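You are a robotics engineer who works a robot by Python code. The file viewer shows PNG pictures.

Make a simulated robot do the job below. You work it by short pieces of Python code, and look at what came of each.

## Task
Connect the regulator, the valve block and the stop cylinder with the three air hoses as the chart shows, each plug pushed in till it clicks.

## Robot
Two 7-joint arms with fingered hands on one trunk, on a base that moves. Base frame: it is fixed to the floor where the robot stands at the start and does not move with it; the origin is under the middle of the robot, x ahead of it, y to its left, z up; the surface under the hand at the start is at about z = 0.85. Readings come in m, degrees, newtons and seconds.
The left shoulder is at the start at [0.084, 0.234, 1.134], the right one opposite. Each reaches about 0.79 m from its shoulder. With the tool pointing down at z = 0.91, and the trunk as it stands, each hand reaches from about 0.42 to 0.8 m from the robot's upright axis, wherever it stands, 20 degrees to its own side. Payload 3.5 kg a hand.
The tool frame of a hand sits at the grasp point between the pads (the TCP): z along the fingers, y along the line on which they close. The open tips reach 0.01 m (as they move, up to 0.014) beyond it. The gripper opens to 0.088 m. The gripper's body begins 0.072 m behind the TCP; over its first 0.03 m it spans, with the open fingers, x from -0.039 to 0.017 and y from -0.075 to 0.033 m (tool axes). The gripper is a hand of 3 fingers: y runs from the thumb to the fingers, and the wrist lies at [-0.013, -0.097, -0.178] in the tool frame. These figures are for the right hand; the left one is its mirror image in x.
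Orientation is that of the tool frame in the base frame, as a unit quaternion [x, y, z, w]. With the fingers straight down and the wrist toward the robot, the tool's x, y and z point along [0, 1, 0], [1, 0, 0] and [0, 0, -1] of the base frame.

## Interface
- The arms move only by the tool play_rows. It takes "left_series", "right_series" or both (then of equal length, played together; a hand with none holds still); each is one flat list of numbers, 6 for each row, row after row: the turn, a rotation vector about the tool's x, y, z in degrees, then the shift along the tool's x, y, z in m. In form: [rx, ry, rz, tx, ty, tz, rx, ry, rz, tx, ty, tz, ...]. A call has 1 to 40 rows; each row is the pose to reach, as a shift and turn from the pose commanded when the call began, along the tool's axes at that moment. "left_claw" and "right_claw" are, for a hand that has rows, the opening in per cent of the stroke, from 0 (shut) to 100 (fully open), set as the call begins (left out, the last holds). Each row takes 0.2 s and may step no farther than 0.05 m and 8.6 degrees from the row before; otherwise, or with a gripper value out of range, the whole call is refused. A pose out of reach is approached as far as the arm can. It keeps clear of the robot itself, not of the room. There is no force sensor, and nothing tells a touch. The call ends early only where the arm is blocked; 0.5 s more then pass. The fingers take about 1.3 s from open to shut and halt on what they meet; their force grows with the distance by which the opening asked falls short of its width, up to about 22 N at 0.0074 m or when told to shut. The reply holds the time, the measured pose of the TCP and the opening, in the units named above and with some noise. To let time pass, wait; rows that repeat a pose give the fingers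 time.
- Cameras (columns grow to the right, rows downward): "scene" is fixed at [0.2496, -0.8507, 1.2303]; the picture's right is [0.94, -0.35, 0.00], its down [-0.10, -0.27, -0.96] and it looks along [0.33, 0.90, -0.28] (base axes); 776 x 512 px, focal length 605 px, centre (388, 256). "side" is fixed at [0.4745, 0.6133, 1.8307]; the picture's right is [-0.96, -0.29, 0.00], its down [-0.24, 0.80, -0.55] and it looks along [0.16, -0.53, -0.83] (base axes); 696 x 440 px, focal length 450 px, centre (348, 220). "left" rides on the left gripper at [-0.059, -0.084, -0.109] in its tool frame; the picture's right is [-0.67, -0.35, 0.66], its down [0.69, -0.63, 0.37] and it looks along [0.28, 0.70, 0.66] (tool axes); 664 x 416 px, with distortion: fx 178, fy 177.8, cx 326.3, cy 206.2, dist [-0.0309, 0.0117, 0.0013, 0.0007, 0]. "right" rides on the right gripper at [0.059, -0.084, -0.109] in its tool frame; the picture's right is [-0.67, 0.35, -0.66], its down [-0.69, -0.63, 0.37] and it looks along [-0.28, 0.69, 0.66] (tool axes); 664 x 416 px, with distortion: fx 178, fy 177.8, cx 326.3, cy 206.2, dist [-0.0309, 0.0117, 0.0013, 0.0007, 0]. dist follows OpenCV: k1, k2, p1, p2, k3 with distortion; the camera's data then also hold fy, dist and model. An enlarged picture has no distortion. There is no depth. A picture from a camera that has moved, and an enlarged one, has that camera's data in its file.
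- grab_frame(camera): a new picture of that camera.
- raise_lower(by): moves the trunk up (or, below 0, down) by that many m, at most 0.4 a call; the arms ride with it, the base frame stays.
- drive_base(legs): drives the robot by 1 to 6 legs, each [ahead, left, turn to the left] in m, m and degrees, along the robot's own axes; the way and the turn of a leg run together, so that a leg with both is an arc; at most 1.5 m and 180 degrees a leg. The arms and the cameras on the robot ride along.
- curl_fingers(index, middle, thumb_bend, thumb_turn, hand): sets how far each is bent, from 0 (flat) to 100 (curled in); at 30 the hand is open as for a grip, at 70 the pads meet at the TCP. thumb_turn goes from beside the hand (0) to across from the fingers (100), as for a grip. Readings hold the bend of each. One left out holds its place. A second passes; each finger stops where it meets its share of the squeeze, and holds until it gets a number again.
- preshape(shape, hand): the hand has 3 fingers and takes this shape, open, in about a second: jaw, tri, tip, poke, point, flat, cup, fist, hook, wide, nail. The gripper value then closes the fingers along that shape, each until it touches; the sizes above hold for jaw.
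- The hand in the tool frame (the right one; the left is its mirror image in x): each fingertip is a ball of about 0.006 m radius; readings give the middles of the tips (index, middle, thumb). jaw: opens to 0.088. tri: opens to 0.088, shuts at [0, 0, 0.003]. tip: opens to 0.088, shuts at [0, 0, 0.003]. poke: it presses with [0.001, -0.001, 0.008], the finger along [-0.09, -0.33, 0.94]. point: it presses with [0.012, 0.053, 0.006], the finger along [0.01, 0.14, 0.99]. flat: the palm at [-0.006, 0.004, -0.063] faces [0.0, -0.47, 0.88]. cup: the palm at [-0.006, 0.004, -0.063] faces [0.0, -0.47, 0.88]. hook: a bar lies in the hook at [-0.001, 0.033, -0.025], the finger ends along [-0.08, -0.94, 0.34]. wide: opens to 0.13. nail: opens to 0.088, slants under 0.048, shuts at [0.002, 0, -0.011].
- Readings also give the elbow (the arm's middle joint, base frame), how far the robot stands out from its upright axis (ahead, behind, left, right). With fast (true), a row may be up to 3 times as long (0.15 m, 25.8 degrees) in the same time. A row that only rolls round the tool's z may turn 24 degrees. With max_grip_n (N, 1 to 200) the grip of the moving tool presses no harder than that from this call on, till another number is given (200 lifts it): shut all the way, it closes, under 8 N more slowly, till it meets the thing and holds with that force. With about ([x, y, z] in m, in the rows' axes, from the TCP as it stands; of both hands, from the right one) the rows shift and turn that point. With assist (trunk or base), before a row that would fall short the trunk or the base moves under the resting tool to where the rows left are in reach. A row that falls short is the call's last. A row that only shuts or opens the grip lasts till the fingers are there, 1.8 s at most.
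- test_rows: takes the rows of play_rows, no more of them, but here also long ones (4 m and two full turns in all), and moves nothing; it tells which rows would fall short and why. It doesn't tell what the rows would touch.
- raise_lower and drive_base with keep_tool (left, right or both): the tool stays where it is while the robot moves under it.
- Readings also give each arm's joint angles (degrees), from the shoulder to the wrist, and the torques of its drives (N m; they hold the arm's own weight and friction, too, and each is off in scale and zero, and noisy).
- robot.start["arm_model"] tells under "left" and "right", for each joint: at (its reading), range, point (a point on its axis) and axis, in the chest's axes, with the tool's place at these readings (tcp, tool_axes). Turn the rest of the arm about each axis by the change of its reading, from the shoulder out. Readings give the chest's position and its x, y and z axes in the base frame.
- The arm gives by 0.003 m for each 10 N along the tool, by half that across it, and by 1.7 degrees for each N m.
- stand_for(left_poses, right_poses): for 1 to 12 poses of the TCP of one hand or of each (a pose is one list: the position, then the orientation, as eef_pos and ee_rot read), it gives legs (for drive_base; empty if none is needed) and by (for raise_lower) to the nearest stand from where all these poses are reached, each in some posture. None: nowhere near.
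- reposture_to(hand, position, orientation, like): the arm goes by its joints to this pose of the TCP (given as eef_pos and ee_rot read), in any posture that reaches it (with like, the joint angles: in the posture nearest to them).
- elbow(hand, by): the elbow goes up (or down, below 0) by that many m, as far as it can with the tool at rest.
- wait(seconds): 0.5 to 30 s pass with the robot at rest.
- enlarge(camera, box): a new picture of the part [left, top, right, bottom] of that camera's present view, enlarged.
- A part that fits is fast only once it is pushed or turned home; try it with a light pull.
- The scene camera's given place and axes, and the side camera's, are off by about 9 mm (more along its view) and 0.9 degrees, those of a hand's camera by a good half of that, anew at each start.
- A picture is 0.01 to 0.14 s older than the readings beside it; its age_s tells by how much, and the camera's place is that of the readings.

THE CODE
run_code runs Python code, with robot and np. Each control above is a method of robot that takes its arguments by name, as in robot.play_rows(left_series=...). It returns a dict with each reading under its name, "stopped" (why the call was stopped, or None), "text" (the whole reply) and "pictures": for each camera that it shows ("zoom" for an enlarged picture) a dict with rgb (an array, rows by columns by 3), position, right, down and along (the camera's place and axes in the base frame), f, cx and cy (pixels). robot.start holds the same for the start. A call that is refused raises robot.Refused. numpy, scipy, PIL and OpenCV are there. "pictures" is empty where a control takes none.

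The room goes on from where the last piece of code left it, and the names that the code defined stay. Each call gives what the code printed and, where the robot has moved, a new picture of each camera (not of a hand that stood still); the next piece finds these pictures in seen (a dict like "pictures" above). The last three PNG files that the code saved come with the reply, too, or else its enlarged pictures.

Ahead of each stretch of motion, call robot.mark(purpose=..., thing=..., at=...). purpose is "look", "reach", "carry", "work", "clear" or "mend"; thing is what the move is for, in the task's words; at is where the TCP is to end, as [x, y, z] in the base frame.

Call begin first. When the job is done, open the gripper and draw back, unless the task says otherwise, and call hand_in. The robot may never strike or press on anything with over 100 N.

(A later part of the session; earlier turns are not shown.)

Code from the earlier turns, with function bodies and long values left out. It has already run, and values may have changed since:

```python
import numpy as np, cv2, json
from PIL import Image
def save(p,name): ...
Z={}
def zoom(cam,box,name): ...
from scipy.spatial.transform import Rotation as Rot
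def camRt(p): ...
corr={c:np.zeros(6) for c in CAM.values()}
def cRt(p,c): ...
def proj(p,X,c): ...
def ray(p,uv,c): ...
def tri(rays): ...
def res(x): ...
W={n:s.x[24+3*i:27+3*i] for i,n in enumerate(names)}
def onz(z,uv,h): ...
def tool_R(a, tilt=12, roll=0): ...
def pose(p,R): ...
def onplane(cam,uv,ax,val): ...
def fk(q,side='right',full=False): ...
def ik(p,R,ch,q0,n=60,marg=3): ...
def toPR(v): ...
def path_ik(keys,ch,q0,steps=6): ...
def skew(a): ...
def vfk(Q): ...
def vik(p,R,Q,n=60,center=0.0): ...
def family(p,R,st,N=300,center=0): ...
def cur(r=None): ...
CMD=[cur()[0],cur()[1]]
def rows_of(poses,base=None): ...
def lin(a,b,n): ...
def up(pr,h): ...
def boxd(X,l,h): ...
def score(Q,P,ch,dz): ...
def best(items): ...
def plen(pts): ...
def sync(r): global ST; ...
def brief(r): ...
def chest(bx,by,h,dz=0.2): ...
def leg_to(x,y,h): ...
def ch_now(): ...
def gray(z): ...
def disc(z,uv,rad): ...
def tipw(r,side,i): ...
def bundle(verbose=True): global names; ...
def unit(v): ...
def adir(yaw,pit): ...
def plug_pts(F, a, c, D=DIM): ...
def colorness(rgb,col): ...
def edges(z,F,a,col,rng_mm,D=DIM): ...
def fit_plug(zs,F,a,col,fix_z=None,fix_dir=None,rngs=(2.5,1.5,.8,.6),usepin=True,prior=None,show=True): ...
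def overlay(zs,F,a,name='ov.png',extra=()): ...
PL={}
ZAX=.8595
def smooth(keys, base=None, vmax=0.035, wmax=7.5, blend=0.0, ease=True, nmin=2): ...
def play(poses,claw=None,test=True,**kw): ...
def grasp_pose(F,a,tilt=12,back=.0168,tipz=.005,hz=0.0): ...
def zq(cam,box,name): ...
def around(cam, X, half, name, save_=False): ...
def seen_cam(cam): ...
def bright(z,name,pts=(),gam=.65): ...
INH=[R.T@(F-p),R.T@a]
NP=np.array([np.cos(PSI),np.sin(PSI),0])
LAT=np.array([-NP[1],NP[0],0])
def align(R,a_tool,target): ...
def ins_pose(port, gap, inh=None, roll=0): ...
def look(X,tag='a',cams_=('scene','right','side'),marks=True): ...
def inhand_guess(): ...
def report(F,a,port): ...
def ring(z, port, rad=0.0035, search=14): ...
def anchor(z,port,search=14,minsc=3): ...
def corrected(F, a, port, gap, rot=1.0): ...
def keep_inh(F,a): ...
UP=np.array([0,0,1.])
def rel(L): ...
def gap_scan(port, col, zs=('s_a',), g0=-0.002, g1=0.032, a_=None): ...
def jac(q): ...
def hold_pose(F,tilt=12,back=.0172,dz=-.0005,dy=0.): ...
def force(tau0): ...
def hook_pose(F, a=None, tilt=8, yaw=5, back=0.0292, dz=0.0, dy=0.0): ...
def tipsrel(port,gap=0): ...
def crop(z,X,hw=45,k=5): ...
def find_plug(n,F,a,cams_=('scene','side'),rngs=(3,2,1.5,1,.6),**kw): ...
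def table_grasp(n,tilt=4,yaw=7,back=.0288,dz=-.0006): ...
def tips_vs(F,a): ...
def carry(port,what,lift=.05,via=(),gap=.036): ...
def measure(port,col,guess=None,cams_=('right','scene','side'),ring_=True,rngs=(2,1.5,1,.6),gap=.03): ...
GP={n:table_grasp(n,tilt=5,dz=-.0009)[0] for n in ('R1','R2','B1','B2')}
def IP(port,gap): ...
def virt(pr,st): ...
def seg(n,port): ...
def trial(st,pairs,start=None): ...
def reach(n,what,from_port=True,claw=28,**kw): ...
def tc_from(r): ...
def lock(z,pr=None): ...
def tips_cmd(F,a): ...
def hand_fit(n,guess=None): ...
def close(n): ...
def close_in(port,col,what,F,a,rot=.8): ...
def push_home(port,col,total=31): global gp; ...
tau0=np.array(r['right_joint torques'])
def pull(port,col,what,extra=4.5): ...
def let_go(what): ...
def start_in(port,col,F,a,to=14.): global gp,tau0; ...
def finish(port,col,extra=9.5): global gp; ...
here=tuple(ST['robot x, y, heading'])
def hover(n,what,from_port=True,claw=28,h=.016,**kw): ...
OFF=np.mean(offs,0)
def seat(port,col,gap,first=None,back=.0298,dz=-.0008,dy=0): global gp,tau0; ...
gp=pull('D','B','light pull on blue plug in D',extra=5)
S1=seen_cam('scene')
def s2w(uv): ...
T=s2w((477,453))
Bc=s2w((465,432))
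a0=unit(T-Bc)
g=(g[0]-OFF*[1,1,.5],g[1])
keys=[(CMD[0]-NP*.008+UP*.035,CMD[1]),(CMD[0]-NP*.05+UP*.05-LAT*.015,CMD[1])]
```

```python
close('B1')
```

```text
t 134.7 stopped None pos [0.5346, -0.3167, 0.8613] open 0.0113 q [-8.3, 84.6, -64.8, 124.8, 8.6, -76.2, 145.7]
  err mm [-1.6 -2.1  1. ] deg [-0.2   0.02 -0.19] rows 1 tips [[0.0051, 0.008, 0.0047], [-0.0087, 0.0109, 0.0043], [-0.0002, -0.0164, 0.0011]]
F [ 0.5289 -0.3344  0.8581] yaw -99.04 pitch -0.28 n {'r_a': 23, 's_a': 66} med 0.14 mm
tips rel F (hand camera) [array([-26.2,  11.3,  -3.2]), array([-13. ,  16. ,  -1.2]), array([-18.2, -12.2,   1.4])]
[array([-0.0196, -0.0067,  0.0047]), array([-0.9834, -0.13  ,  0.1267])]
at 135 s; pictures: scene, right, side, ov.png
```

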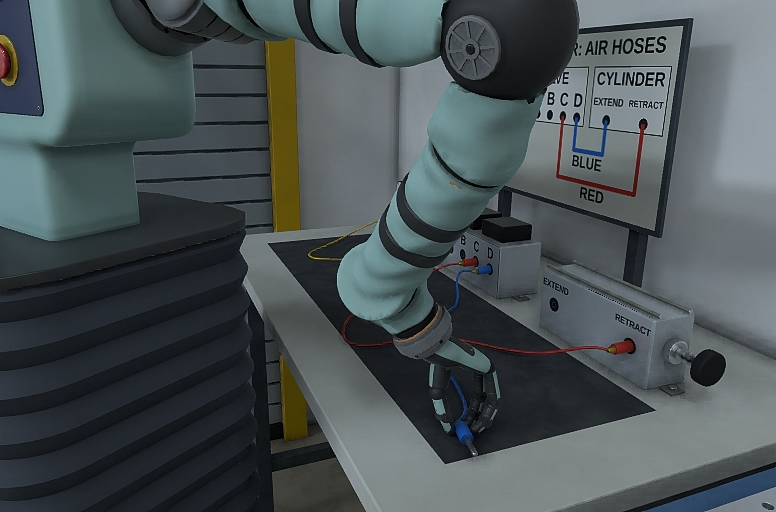

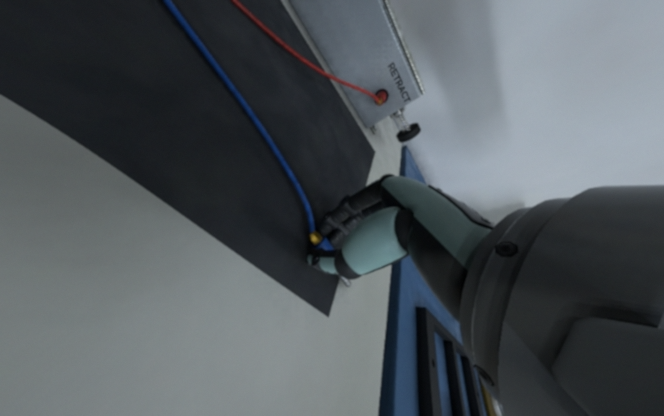

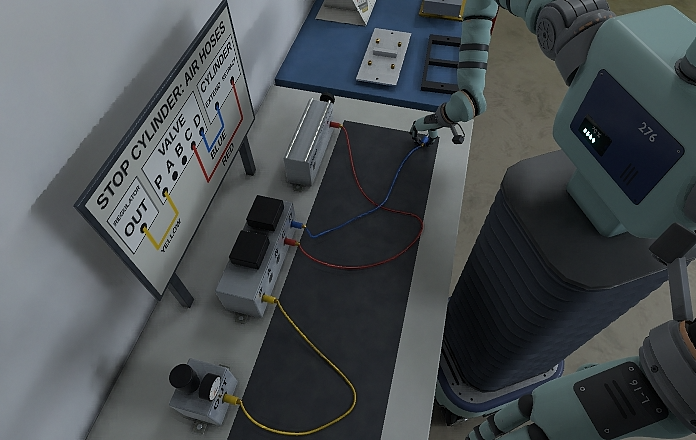

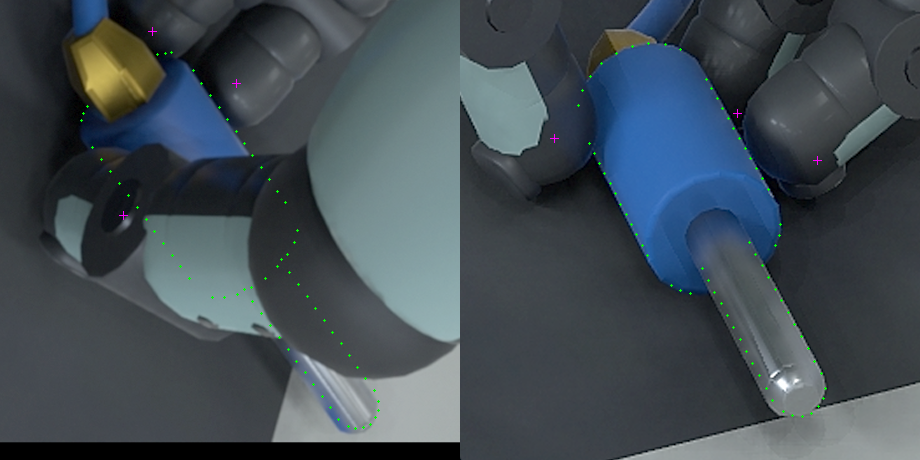

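```python
robot.mark(purpose='carry',thing='blue hose plug to cylinder port EXTEND',at=[float(v) for v in ins_pose('EXT',.035)[0]])
r=play(rel([(0,0,1),(0,0,2),(0,0,4),(0,0,9),(0,0,18)]))
Fg=PL['B1'][0]+UP*.016
for c,k in (('scene','s_a'),('right','r_a'),('side','d_a')): around(c,Fg,0,k)
lock('r_a');F,a=fit_plug(['s_a','d_a'],Fg,PL['B1'][1],'B',rngs=(4,3,2,1.5,1,.6),show=False);overlay(['r_a','s_a','d_a'],F,a);tips_cmd(F,a)
print(CMD[1].T@(F-CMD[0]),CMD[1].T@a)
```

```text
t 136.2 stopped None pos [0.5347, -0.3156, 0.878] open 0.0105 q [-8.9, 87.7, -63.8, 128.1, 10.1, -76.8, 146.1]
  err mm [-1.5 -1.  -0.3] deg [-0.12  0.09 -0.36] rows 5 tips [[0.0057, 0.0086, 0.0023], [-0.0101, 0.0099, 0.003], [-0.0002, -0.0124, 0.0017]]
F [ 0.5296 -0.3367  0.8756] yaw -97.28 pitch -1.80 n {'s_a': 66, 'd_a': 51} med 0.10 mm
tips rel F (hand camera) [array([-29. ,  11.7,  -0.4]), array([-13.4,  14.6,   0.8]), array([-21.1,  -8.6,   1.2])]
[-0.0218 -0.006   0.0054] [-0.9833 -0.099   0.1529]
at 136 s; pictures: scene, right, side, ov.png
```

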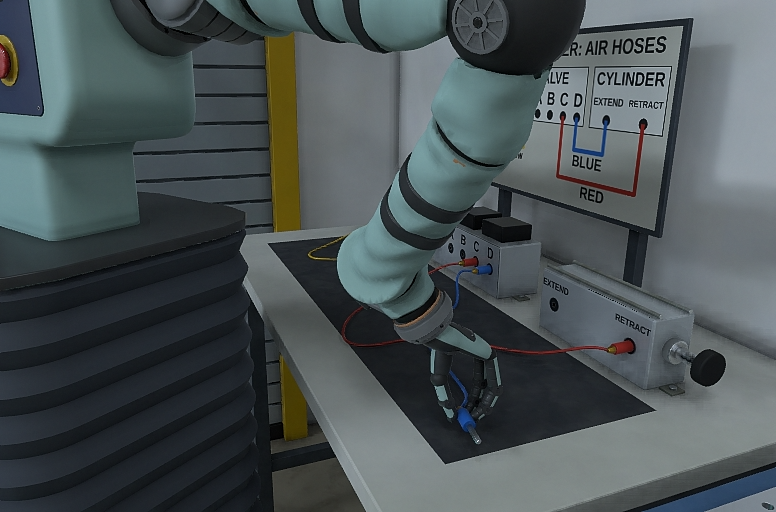

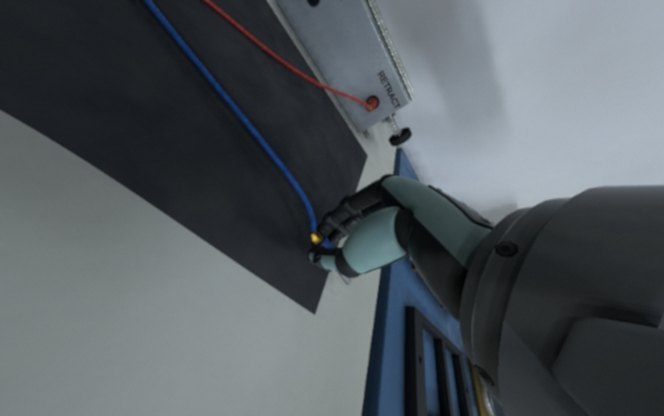

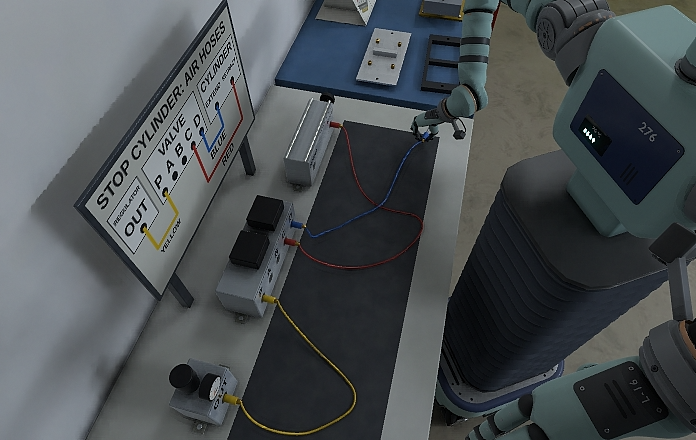

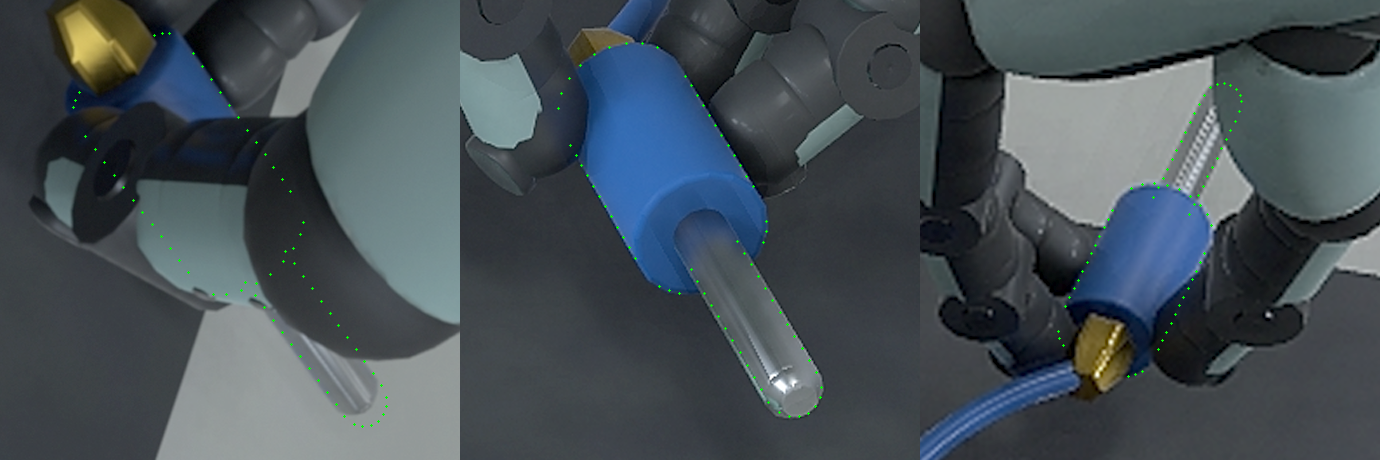

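```python
INH[0]=np.array([-.0228,-.0018,.007]);INH[1]=unit([-.983,-.085,.16])
r=carry('EXT','blue hose plug to cylinder port EXTEND',lift=.04,gap=.036)
F,a=measure('EXT','B',guess=(W['EXT']-NP*.036,NP),rngs=(4,3,2.5,2,1.5,1,.6))
```

```text
t 140.1 stopped None pos [0.7316, -0.1175, 0.9035] open 0.0096 q [63.0, 73.9, -113.1, 81.8, -1.9, 24.6, 48.1]
  err mm [ 1.3 -2.6 -1.8] deg [ 0.08  0.29 -0.04] rows 17 tips [[0.0053, 0.008, 0.0037], [-0.0086, 0.0112, 0.0024], [-0.0002, -0.0124, 0.0017]]
r_a ring score 11.9 shift -1.8 21.8
s_a ring score 12.5 shift 0.6 0.8
d_a ring score 5.6 shift 0.4 0.8
F [ 0.7536 -0.1153  0.903 ] yaw 2.87 pitch 3.74 n {'r_a': 31, 's_a': 51, 'd_a': 44} med 0.13 mm
tip rel port mm: along -6.55 lat -1.37 up 2.88 | front gap 36.49 | yaw err 0.45 pitch 3.74 | in hand [-21.7  -0.6   4. ] [-0.993 -0.076  0.091]
at 140 s; pictures: scene, right, side, ov.png
```

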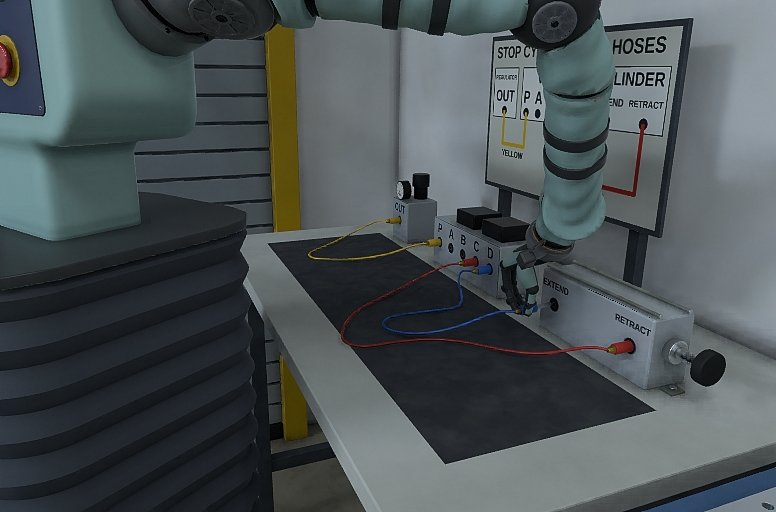

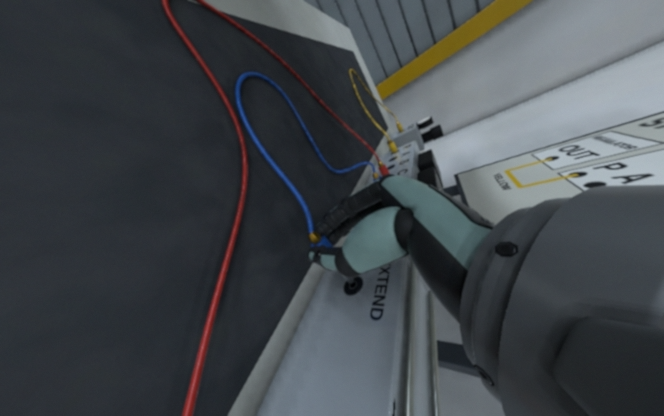

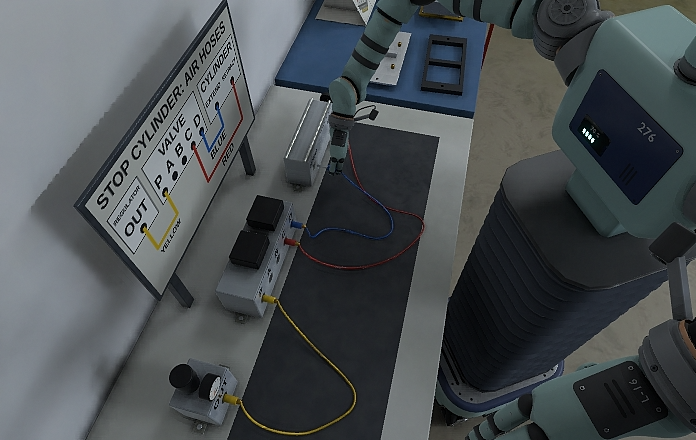

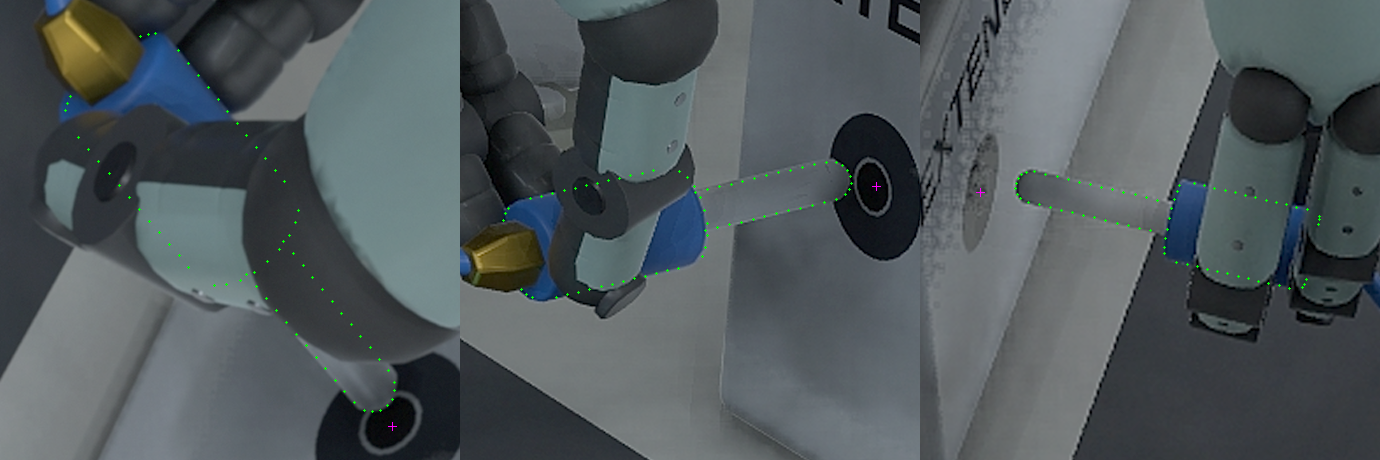

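```python
F,a=close_in('EXT','B','push blue plug into EXTEND till it clicks',F,a,rot=.85)
```

```text
t 141.2 stopped None pos [0.7355, -0.1157, 0.9058] open 0.0096 q [65.1, 71.9, -115.8, 78.1, -3.1, 29.3, 50.6]
  err mm [-0.2 -2.8  0.4] deg [-0.15 -0.15 -0.12] rows 2 tips [[0.0053, 0.008, 0.0037], [-0.0086, 0.0112, 0.0024], [-0.0002, -0.0124, 0.0017]]
r_a ring score 11.6 shift -7.0 24.2
s_a ring score 13.0 shift 0.2 0.2
d_a ring score 5.0 shift 0.6 0.6
F [ 0.7581 -0.1136  0.9025] yaw 2.44 pitch 1.43 n {'r_a': 28, 's_a': 48, 'd_a': 44} med 0.11 mm
tip rel port mm: along -1.95 lat -0.07 up 1.17 | front gap 31.94 | yaw err 0.01 pitch 1.43 | in hand [-22.2  -0.5   5.8] [-0.994 -0.076  0.083]
at 141 s; pictures: scene, right, side, ov.png
```

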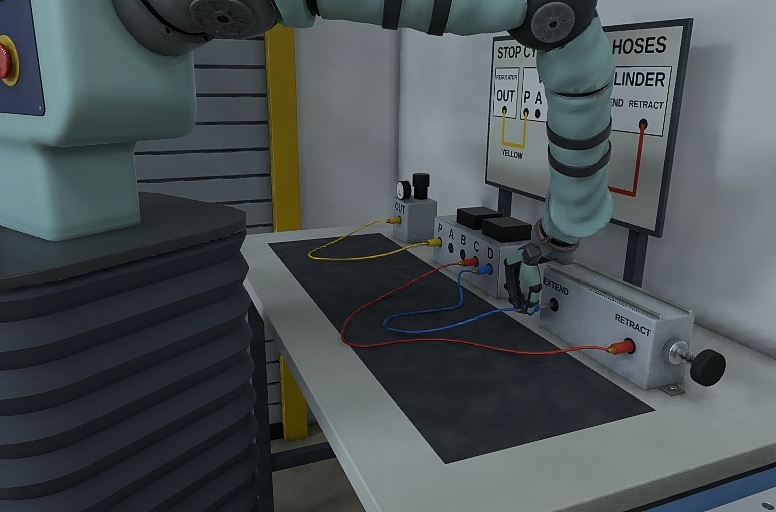

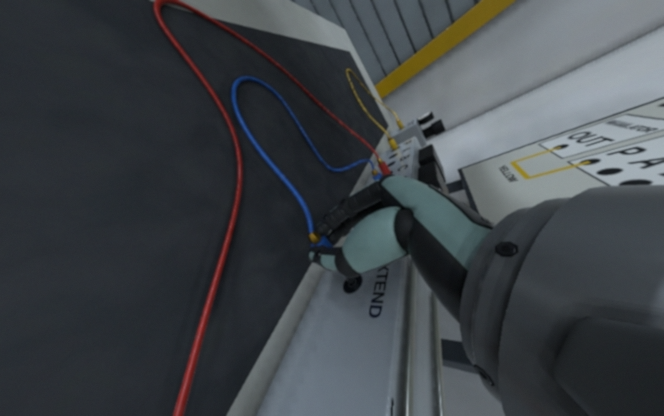

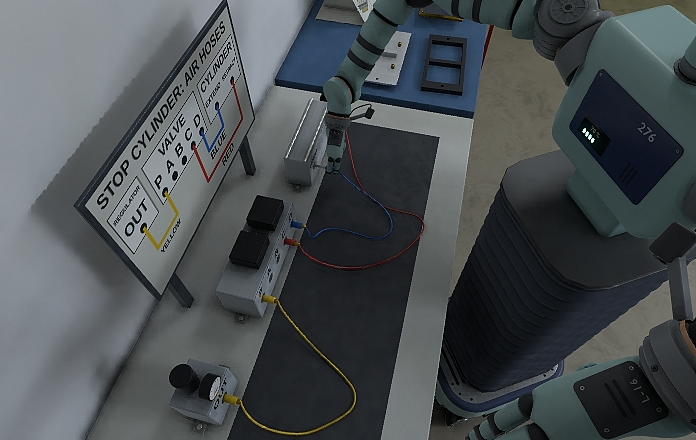

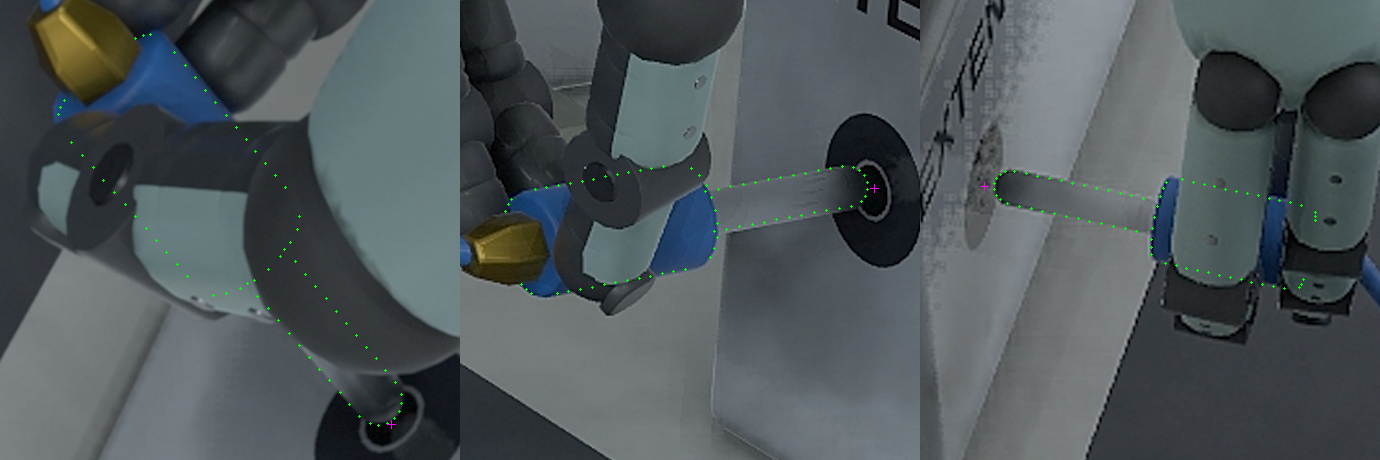

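```python
start_in('EXT','B',F,a,to=14.)
around('side',W['EXT']-NP*.03,0,'d_a')
F,a=fit_plug(['s_a','d_a'],W['EXT']-NP*gp,NP,'B',rngs=(2.5,2,1.5,1,.6),show=False);overlay(['s_a','d_a'],F,a,extra=[W['EXT']]);report(F,a,'EXT')
```

```text
t 142.5 stopped None pos [0.7502, -0.114, 0.9043] open 0.01 q [65.1, 69.6, -116.0, 72.7, -4.0, 33.4, 50.5]
  err mm [-3.4 -1.9 -0.6] deg [-0.17 -0.03 -0.01] rows 4 tips [[0.0053, 0.008, 0.0037], [-0.0083, 0.0088, 0.0029], [0.0008, -0.0133, 0.0015]]
force N along 4.2 lat -0.6 up 0.2 [ 1.3   1.27  0.45 -1.98  0.03 -0.71 -0.11]
s_a gap 18.9 mm score 18.4
tips rel F [array([-26.4,   7.4,  -2. ]), array([-13.1,   9.3,   0.3]), array([-20.5, -13.5,   0.6])]
tips rel F (hand camera) [array([-22.9,   9.2,  -1.3]), array([-9.5, 11. ,  0.9]), array([-17. , -11.7,   1.2])]
F [ 0.7717 -0.1122  0.9016] yaw 1.80 pitch -0.03 n {'s_a': 38, 'd_a': 41} med 0.10 mm
tip rel port mm: along 11.72 lat 0.41 up -0.48 | front gap 18.27 | yaw err -0.62 pitch -0.03 | in hand [-21.1  -0.8   5. ] [-0.99  -0.089  0.106]
at 142 s; pictures: scene, right, side, s_a.png, r_a.png, ov.png
```

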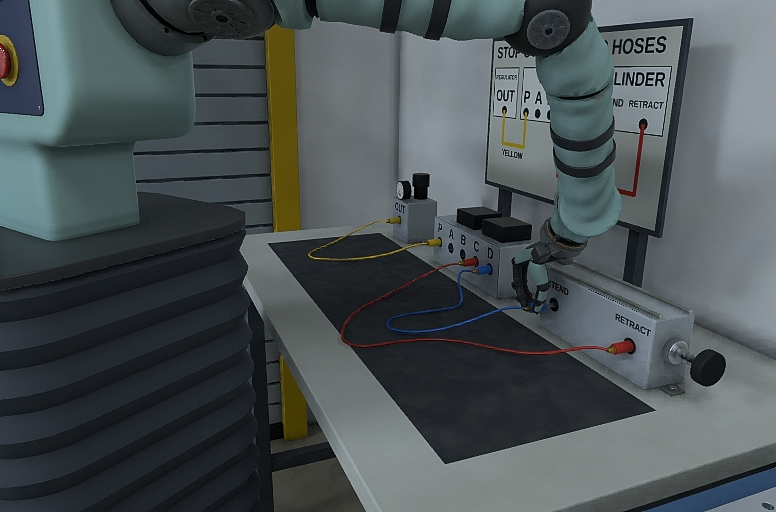

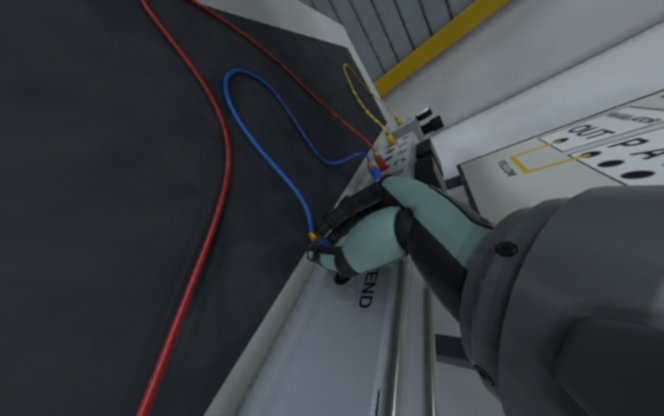

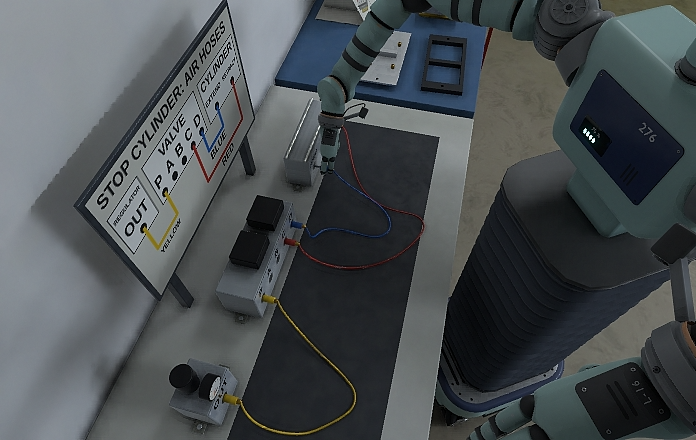

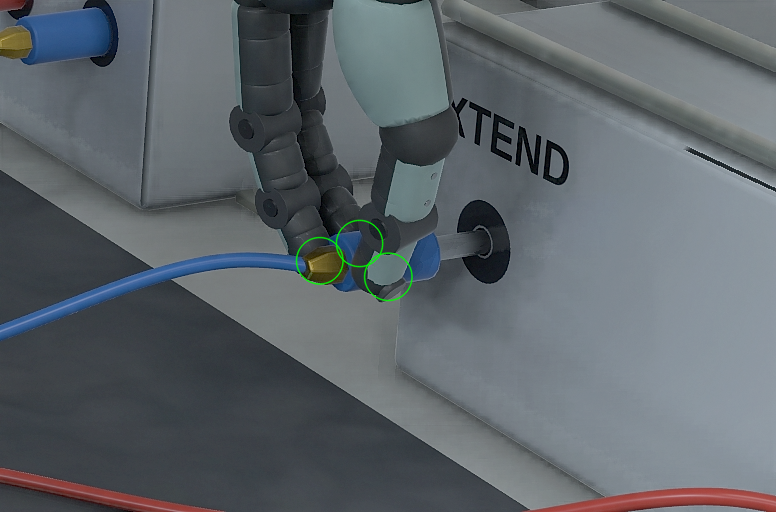

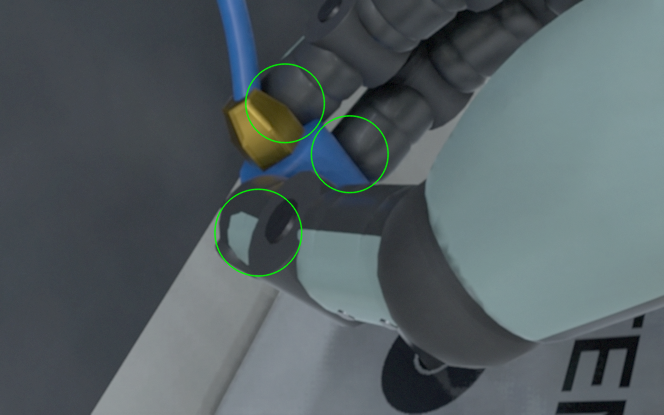

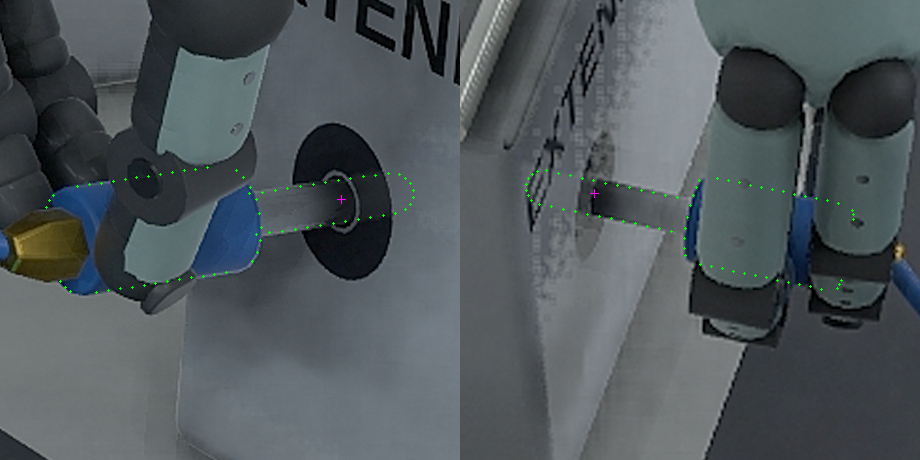

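```python
seat('EXT','B',.0182,back=.0296,dz=-.0008,dy=.0003)
```

```text
t 143.5 stopped None pos [0.7464, -0.1144, 0.9035] open 0.0166 q [65.3, 70.4, -115.9, 75.1, -4.9, 30.9, 49.2]
  err mm [-1.4 -1.2  0.2] deg [ 0.08  0.32 -0.22] rows 3 tips [[0.0056, 0.0128, 0.0031], [-0.0089, 0.0139, 0.0029], [0.0008, -0.0166, 0.0035]]
s_a gap 18.4 mm score 13.1
t 144.4 stopped None pos [0.7463, -0.1143, 0.9034] open 0.008 q [65.3, 70.4, -116.0, 75.1, -4.9, 31.0, 49.2]
  err mm [-1.5 -1.1  0.1] deg [ 0.08  0.32 -0.22] rows 1 tips [[0.0056, 0.0085, 0.0025], [-0.0084, 0.009, 0.0042], [-0.0002, -0.0121, 0.0022]]
tips rel F [array([-31.5,   7.5,  -2. ]), array([-17.5,   9.6,  -1.8]), array([-23.4, -12.3,  -0.6])]
t 145.8 stopped None pos [0.7575, -0.1148, 0.9031] open 0.0065 q [65.2, 67.7, -116.3, 68.8, -6.2, 36.0, 49.0]
  err mm [-10.7  -2.4   0.8] deg [-0.19  0.52  0.11] rows 5 tips [[0.004, 0.0082, 0.0032], [-0.0084, 0.009, 0.0042], [0.003, -0.0105, 0.0022]]
force N along 20.0 lat 0.9 up -2.5 [ 6.43  4.64  2.43 -7.38  0.24 -3.38 -0.59]
s_a gap 10.8 mm score 19.3
tips rel F [array([-26.3,   6.3,  -2.8]), array([-14. ,   8.7,  -2.2]), array([-23.1, -12.1,  -1.3])]
at 146 s; pictures: scene, right, left, side, s_a.png, r_a.png
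```

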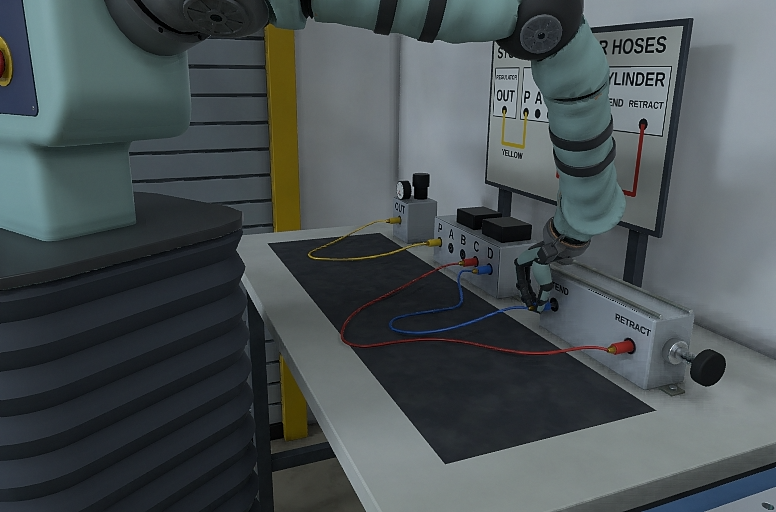

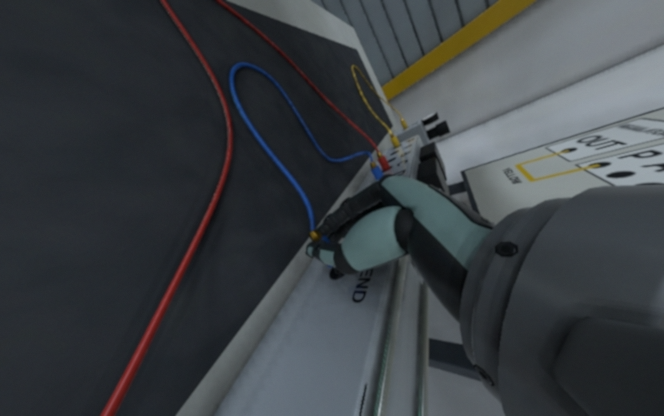

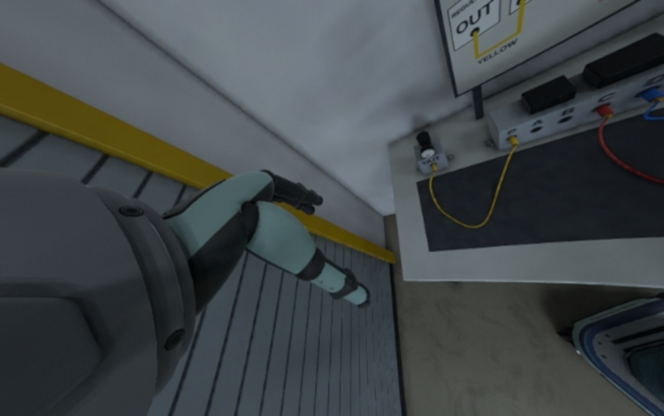

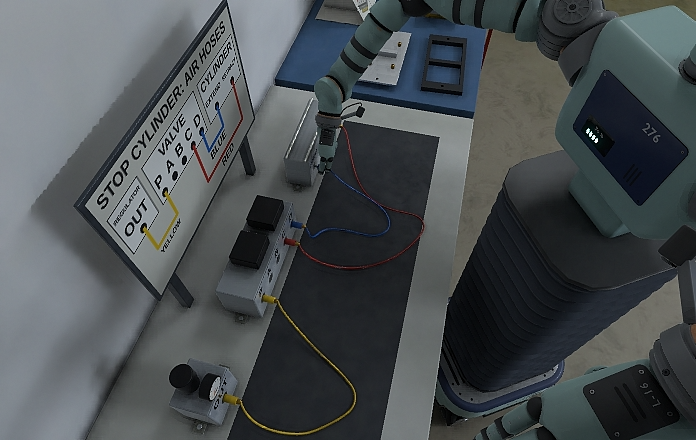

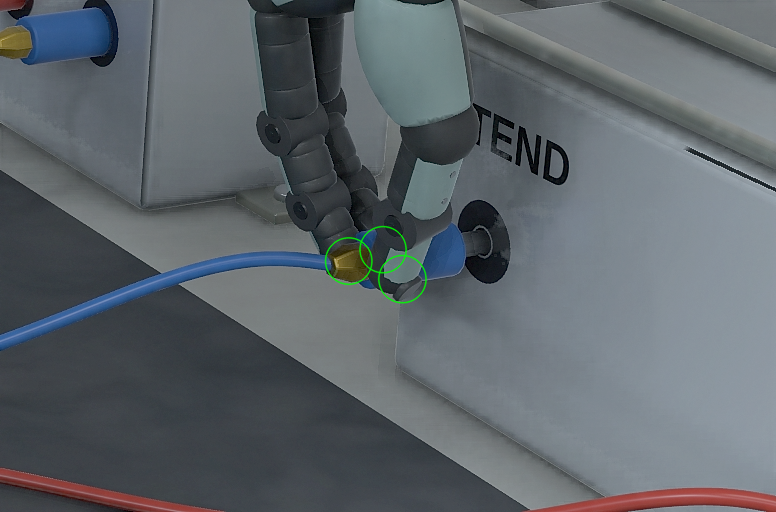

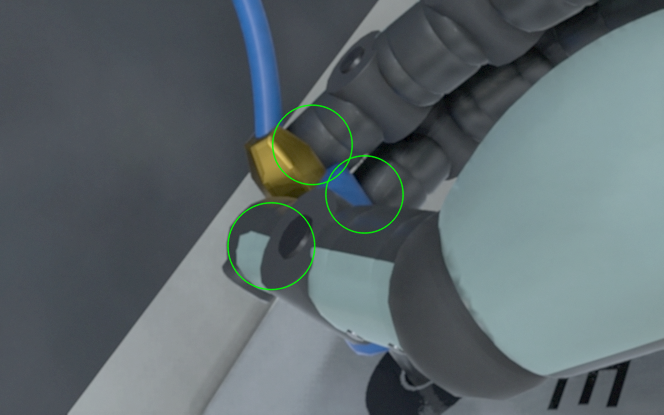

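```python
r=play(rel([(3.5,0,.2),(8,0,.3),(12,0,.2),(15,0,0),(16,0,0)]));force(tau0)
look(W['EXT']-NP*.03,cams_=('scene','right'));gp=gap_scan('EXT','B',('s_a',));tipsrel('EXT',gp)
```

```text
t 147.1 stopped None pos [0.7679, -0.1136, 0.9041] open 0.0065 q [64.8, 65.5, -116.3, 63.5, -7.2, 40.2, 48.4]
  err mm [-16.3  -1.9   1.8] deg [-0.1   0.65  0.35] rows 5 tips [[0.0039, 0.0054, 0.0031], [-0.0084, 0.009, 0.0042], [0.0035, -0.0103, 0.0019]]
force N along 29.8 lat 2.9 up -0.6 [ 11.42   6.3    4.55 -10.97   0.79  -4.72  -0.83]
s_a gap 0.9 mm score 16.4
tips rel F [array([-25.3,   4.3,  -1.6]), array([-13.5,   9.5,  -1.2]), array([-23.1, -11.2,  -0.1])]
at 147 s; pictures: scene, right, side, s_a.png, r_a.png
```

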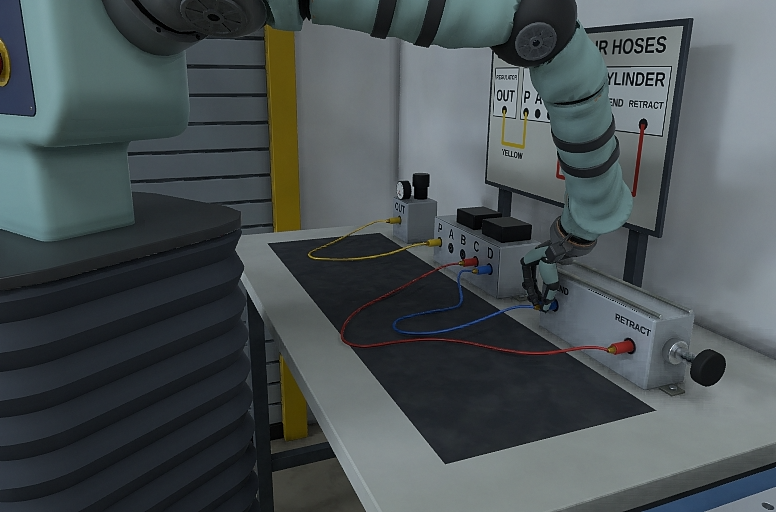

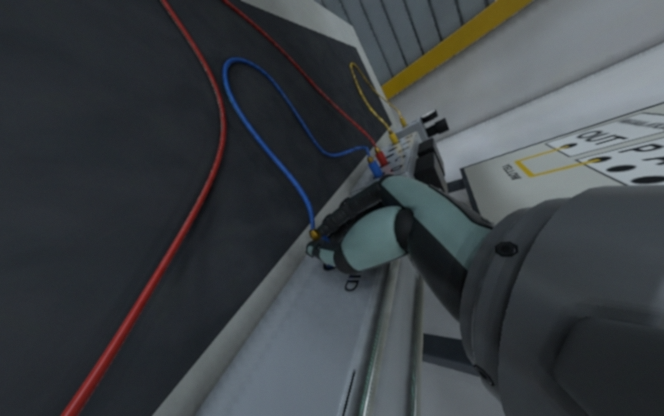

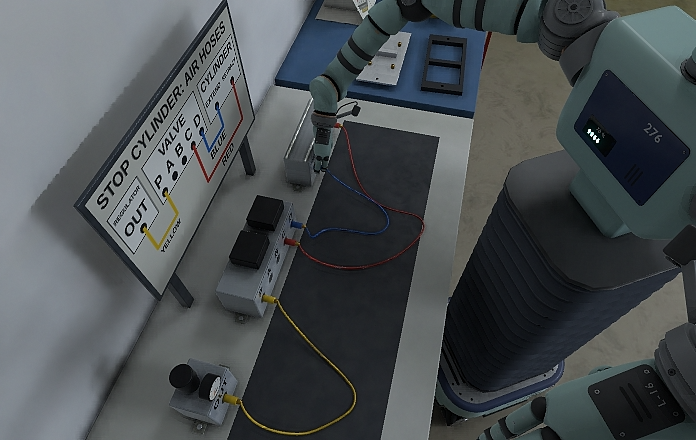

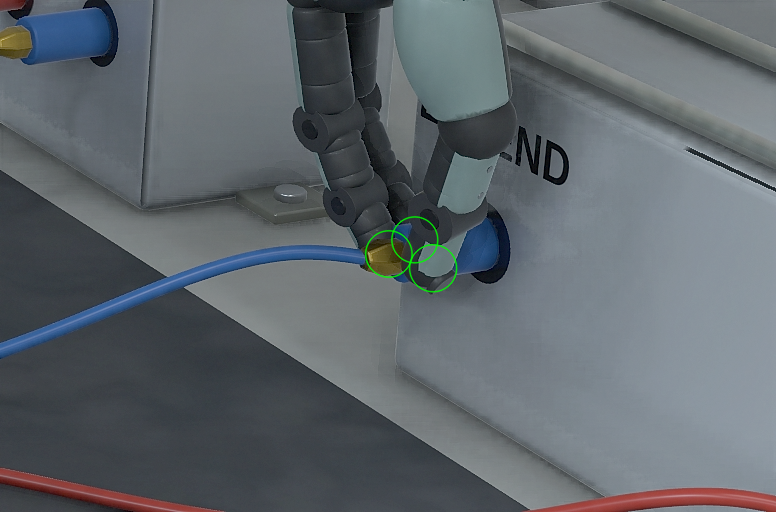

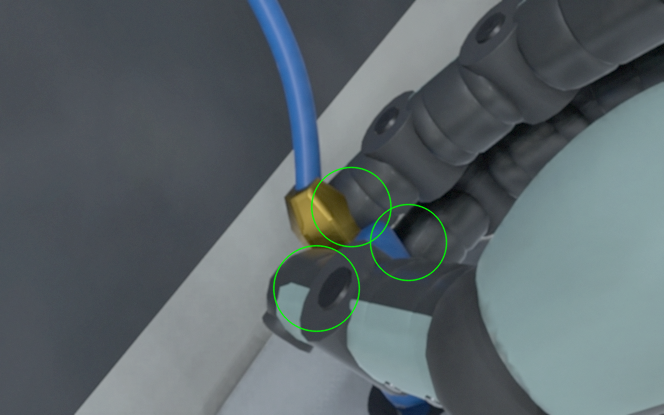

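```python
gp=pull('EXT','B','light pull on blue plug in EXTEND',extra=4)
if gp<.0014:
    end=(CMD[0]-NP*.13+UP*.12,Rot.from_euler('z',-15,degrees=True).as_matrix()@CMD[1])
    robot.mark(purpose='clear',thing='blue plug in EXTEND',at=[float(v) for v in end[0]])
    play([tuple(CMD)],claw=30)
    play(smooth([(CMD[0]-NP*.008+UP*.035,CMD[1]),(CMD[0]-NP*.04+UP*.06,CMD[1])],vmax=.025,ease=False))
    r=play(smooth([end]),claw=100)
    tiles=[]
    for p_,c_ in (('OUT','Y'),('P','Y'),('C','R'),('D','B'),('EXT','B'),('RET','R')):
        around('scene',W[p_]-NP*.015,0,'s_g');around('side',W[p_]-NP*.015,0,'d_g');print(p_);gap_scan(p_,c_,('s_g','d_g'))
        tiles.append(np.vstack([cv2.resize(crop('s_g',W[p_]-NP*.008,hw=85,k=3),(260,260),interpolation=cv2.INTER_AREA),cv2.resize(crop('d_g',W[p_]-NP*.008,hw=60,k=4),(260,260),interpolation=cv2.INTER_AREA)]))
    Image.fromarray(np.hstack(tiles)).save('final.png')
    zq('scene',[360,170,720,408],'s_all');bright('s_all','all.png')
```

```text
t 147.9 stopped None pos [0.7669, -0.1135, 0.9037] open 0.0059 q [65.3, 68.3, -116.0, 69.5, -6.3, 34.9, 49.1]
  err mm [ 3.  -1.   0.4] deg [-0.01 -0.15  0.01] rows 3 tips [[0.0031, 0.0062, 0.003], [-0.0101, 0.0087, 0.0025], [0.0023, -0.0101, 0.0018]]
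force N along -4.7 lat 0.8 up -1.0 [-1.86 -1.77 -0.91  2.11  0.05  0.8   0.17]
s_a gap 0.9 mm score 17.1
t 149.2 stopped None pos [0.7636, -0.1144, 0.9026] open 0.0277 q [65.2, 68.4, -115.9, 69.8, -6.2, 34.8, 49.2]
  err mm [-0.3 -1.9 -0.7] deg [-0.03  0.19 -0.11] rows 1 tips [[0.005, 0.0203, 0.0028], [-0.0091, 0.0202, 0.0028], [0.0006, -0.0192, 0.0031]]
t 150.6 stopped None pos [0.7242, -0.1148, 0.9615] open 0.0275 q [77.8, 79.7, -123.7, 91.0, -9.9, 25.4, 58.3]
  err mm [ 0.3 -0.6 -1.8] deg [-0.14  0.07 -0.12] rows 4 tips [[0.0051, 0.0189, 0.0036], [-0.0091, 0.0202, 0.0028], [0.0006, -0.0192, 0.0031]]
t 152.5 stopped None pos [0.633, -0.12, 1.0232] open 0.0804 q [103.8, 92.5, -146.7, 123.4, 32.9, -4.9, 41.7]
  err mm [-1.  -2.  -0.1] deg [-0.21  0.56 -0.19] rows 6 tips [[0.0058, 0.0505, 0.0023], [-0.0086, 0.0498, 0.0026], [0.0, -0.0501, 0.0014]]
OUT
s_g gap 0.5 mm score 24.1
d_g gap 0.4 mm score 24.1
P
s_g gap 0.2 mm score 25.0
d_g gap 0.5 mm score 22.1
C
s_g gap 0.7 mm score 24.8
d_g gap 0.4 mm score 18.2
D
s_g gap 0.7 mm score 20.7
d_g gap 0.6 mm score 14.5
EXT
s_g gap 0.9 mm score 22.1
d_g gap 0.7 mm score 12.2
RET
s_g gap 0.2 mm score 25.0
d_g gap 0.0 mm score 19.2
at 171 s; pictures: scene, right, left, side, final.png, all.png
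```

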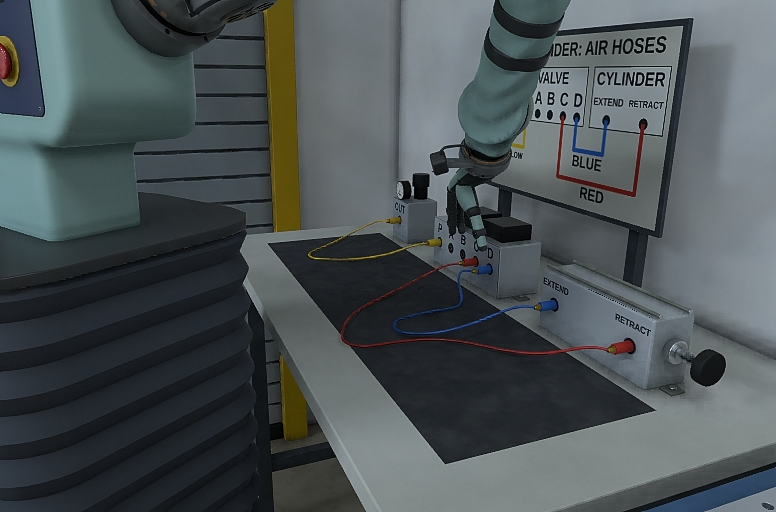

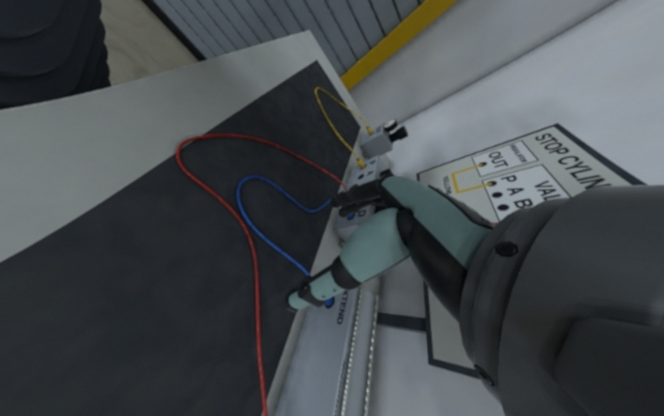

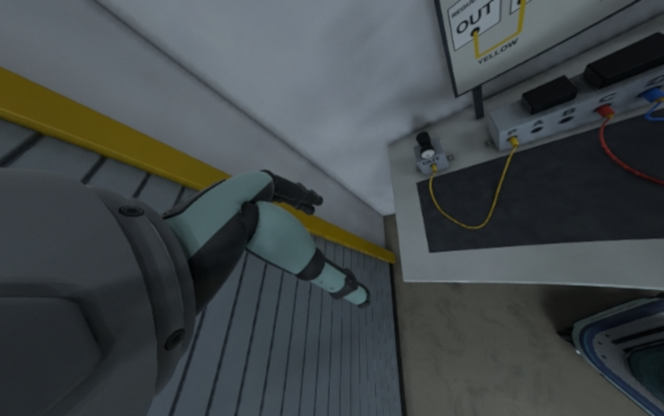

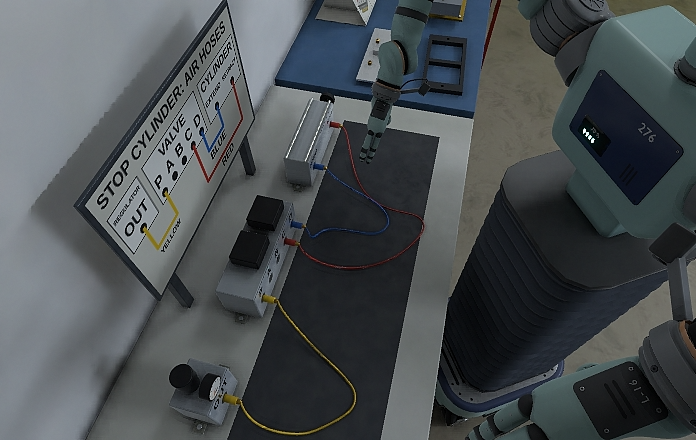

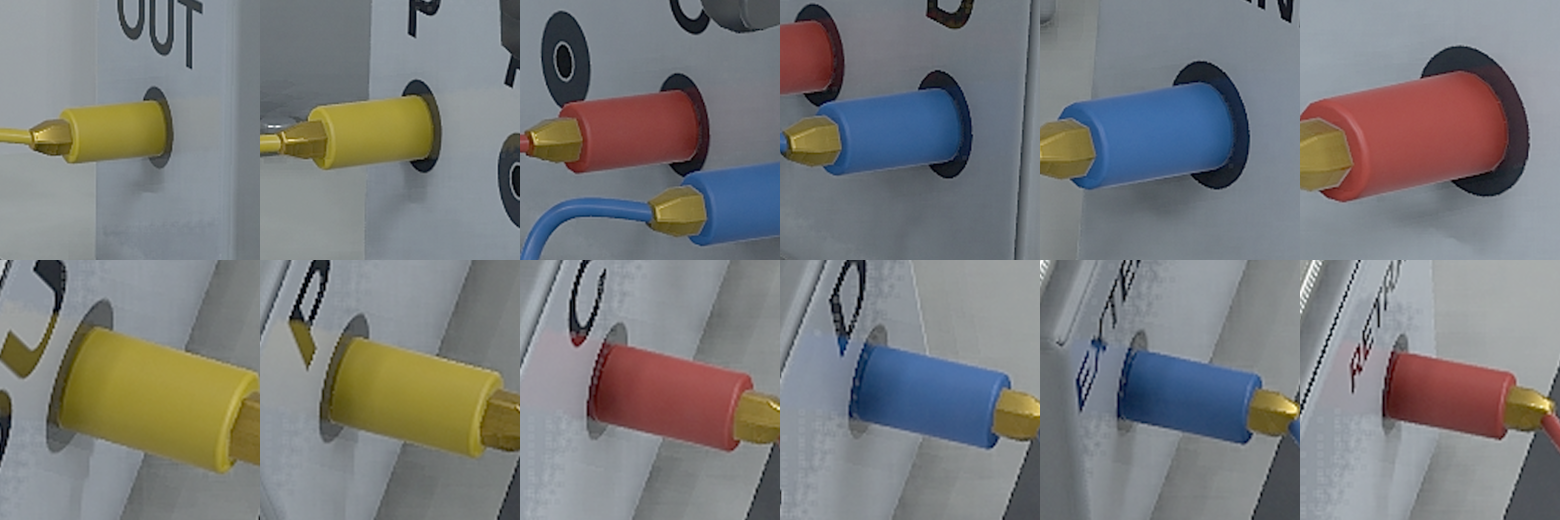

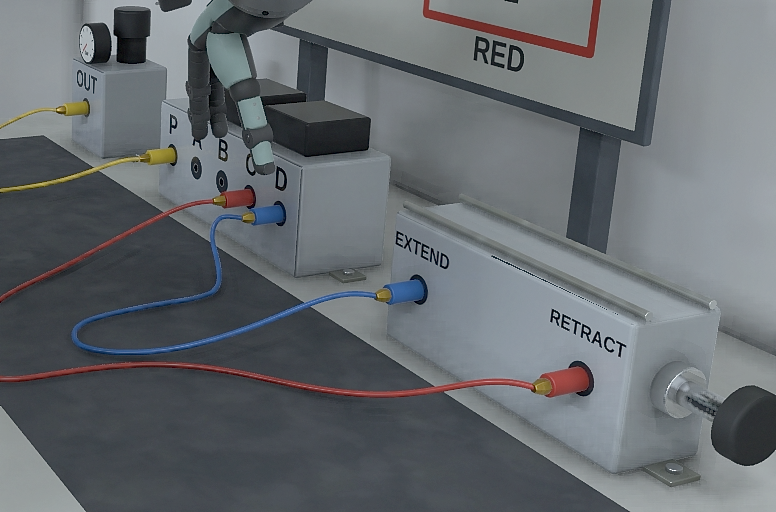

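Request:
hand_in()

```text
Handed in.
```

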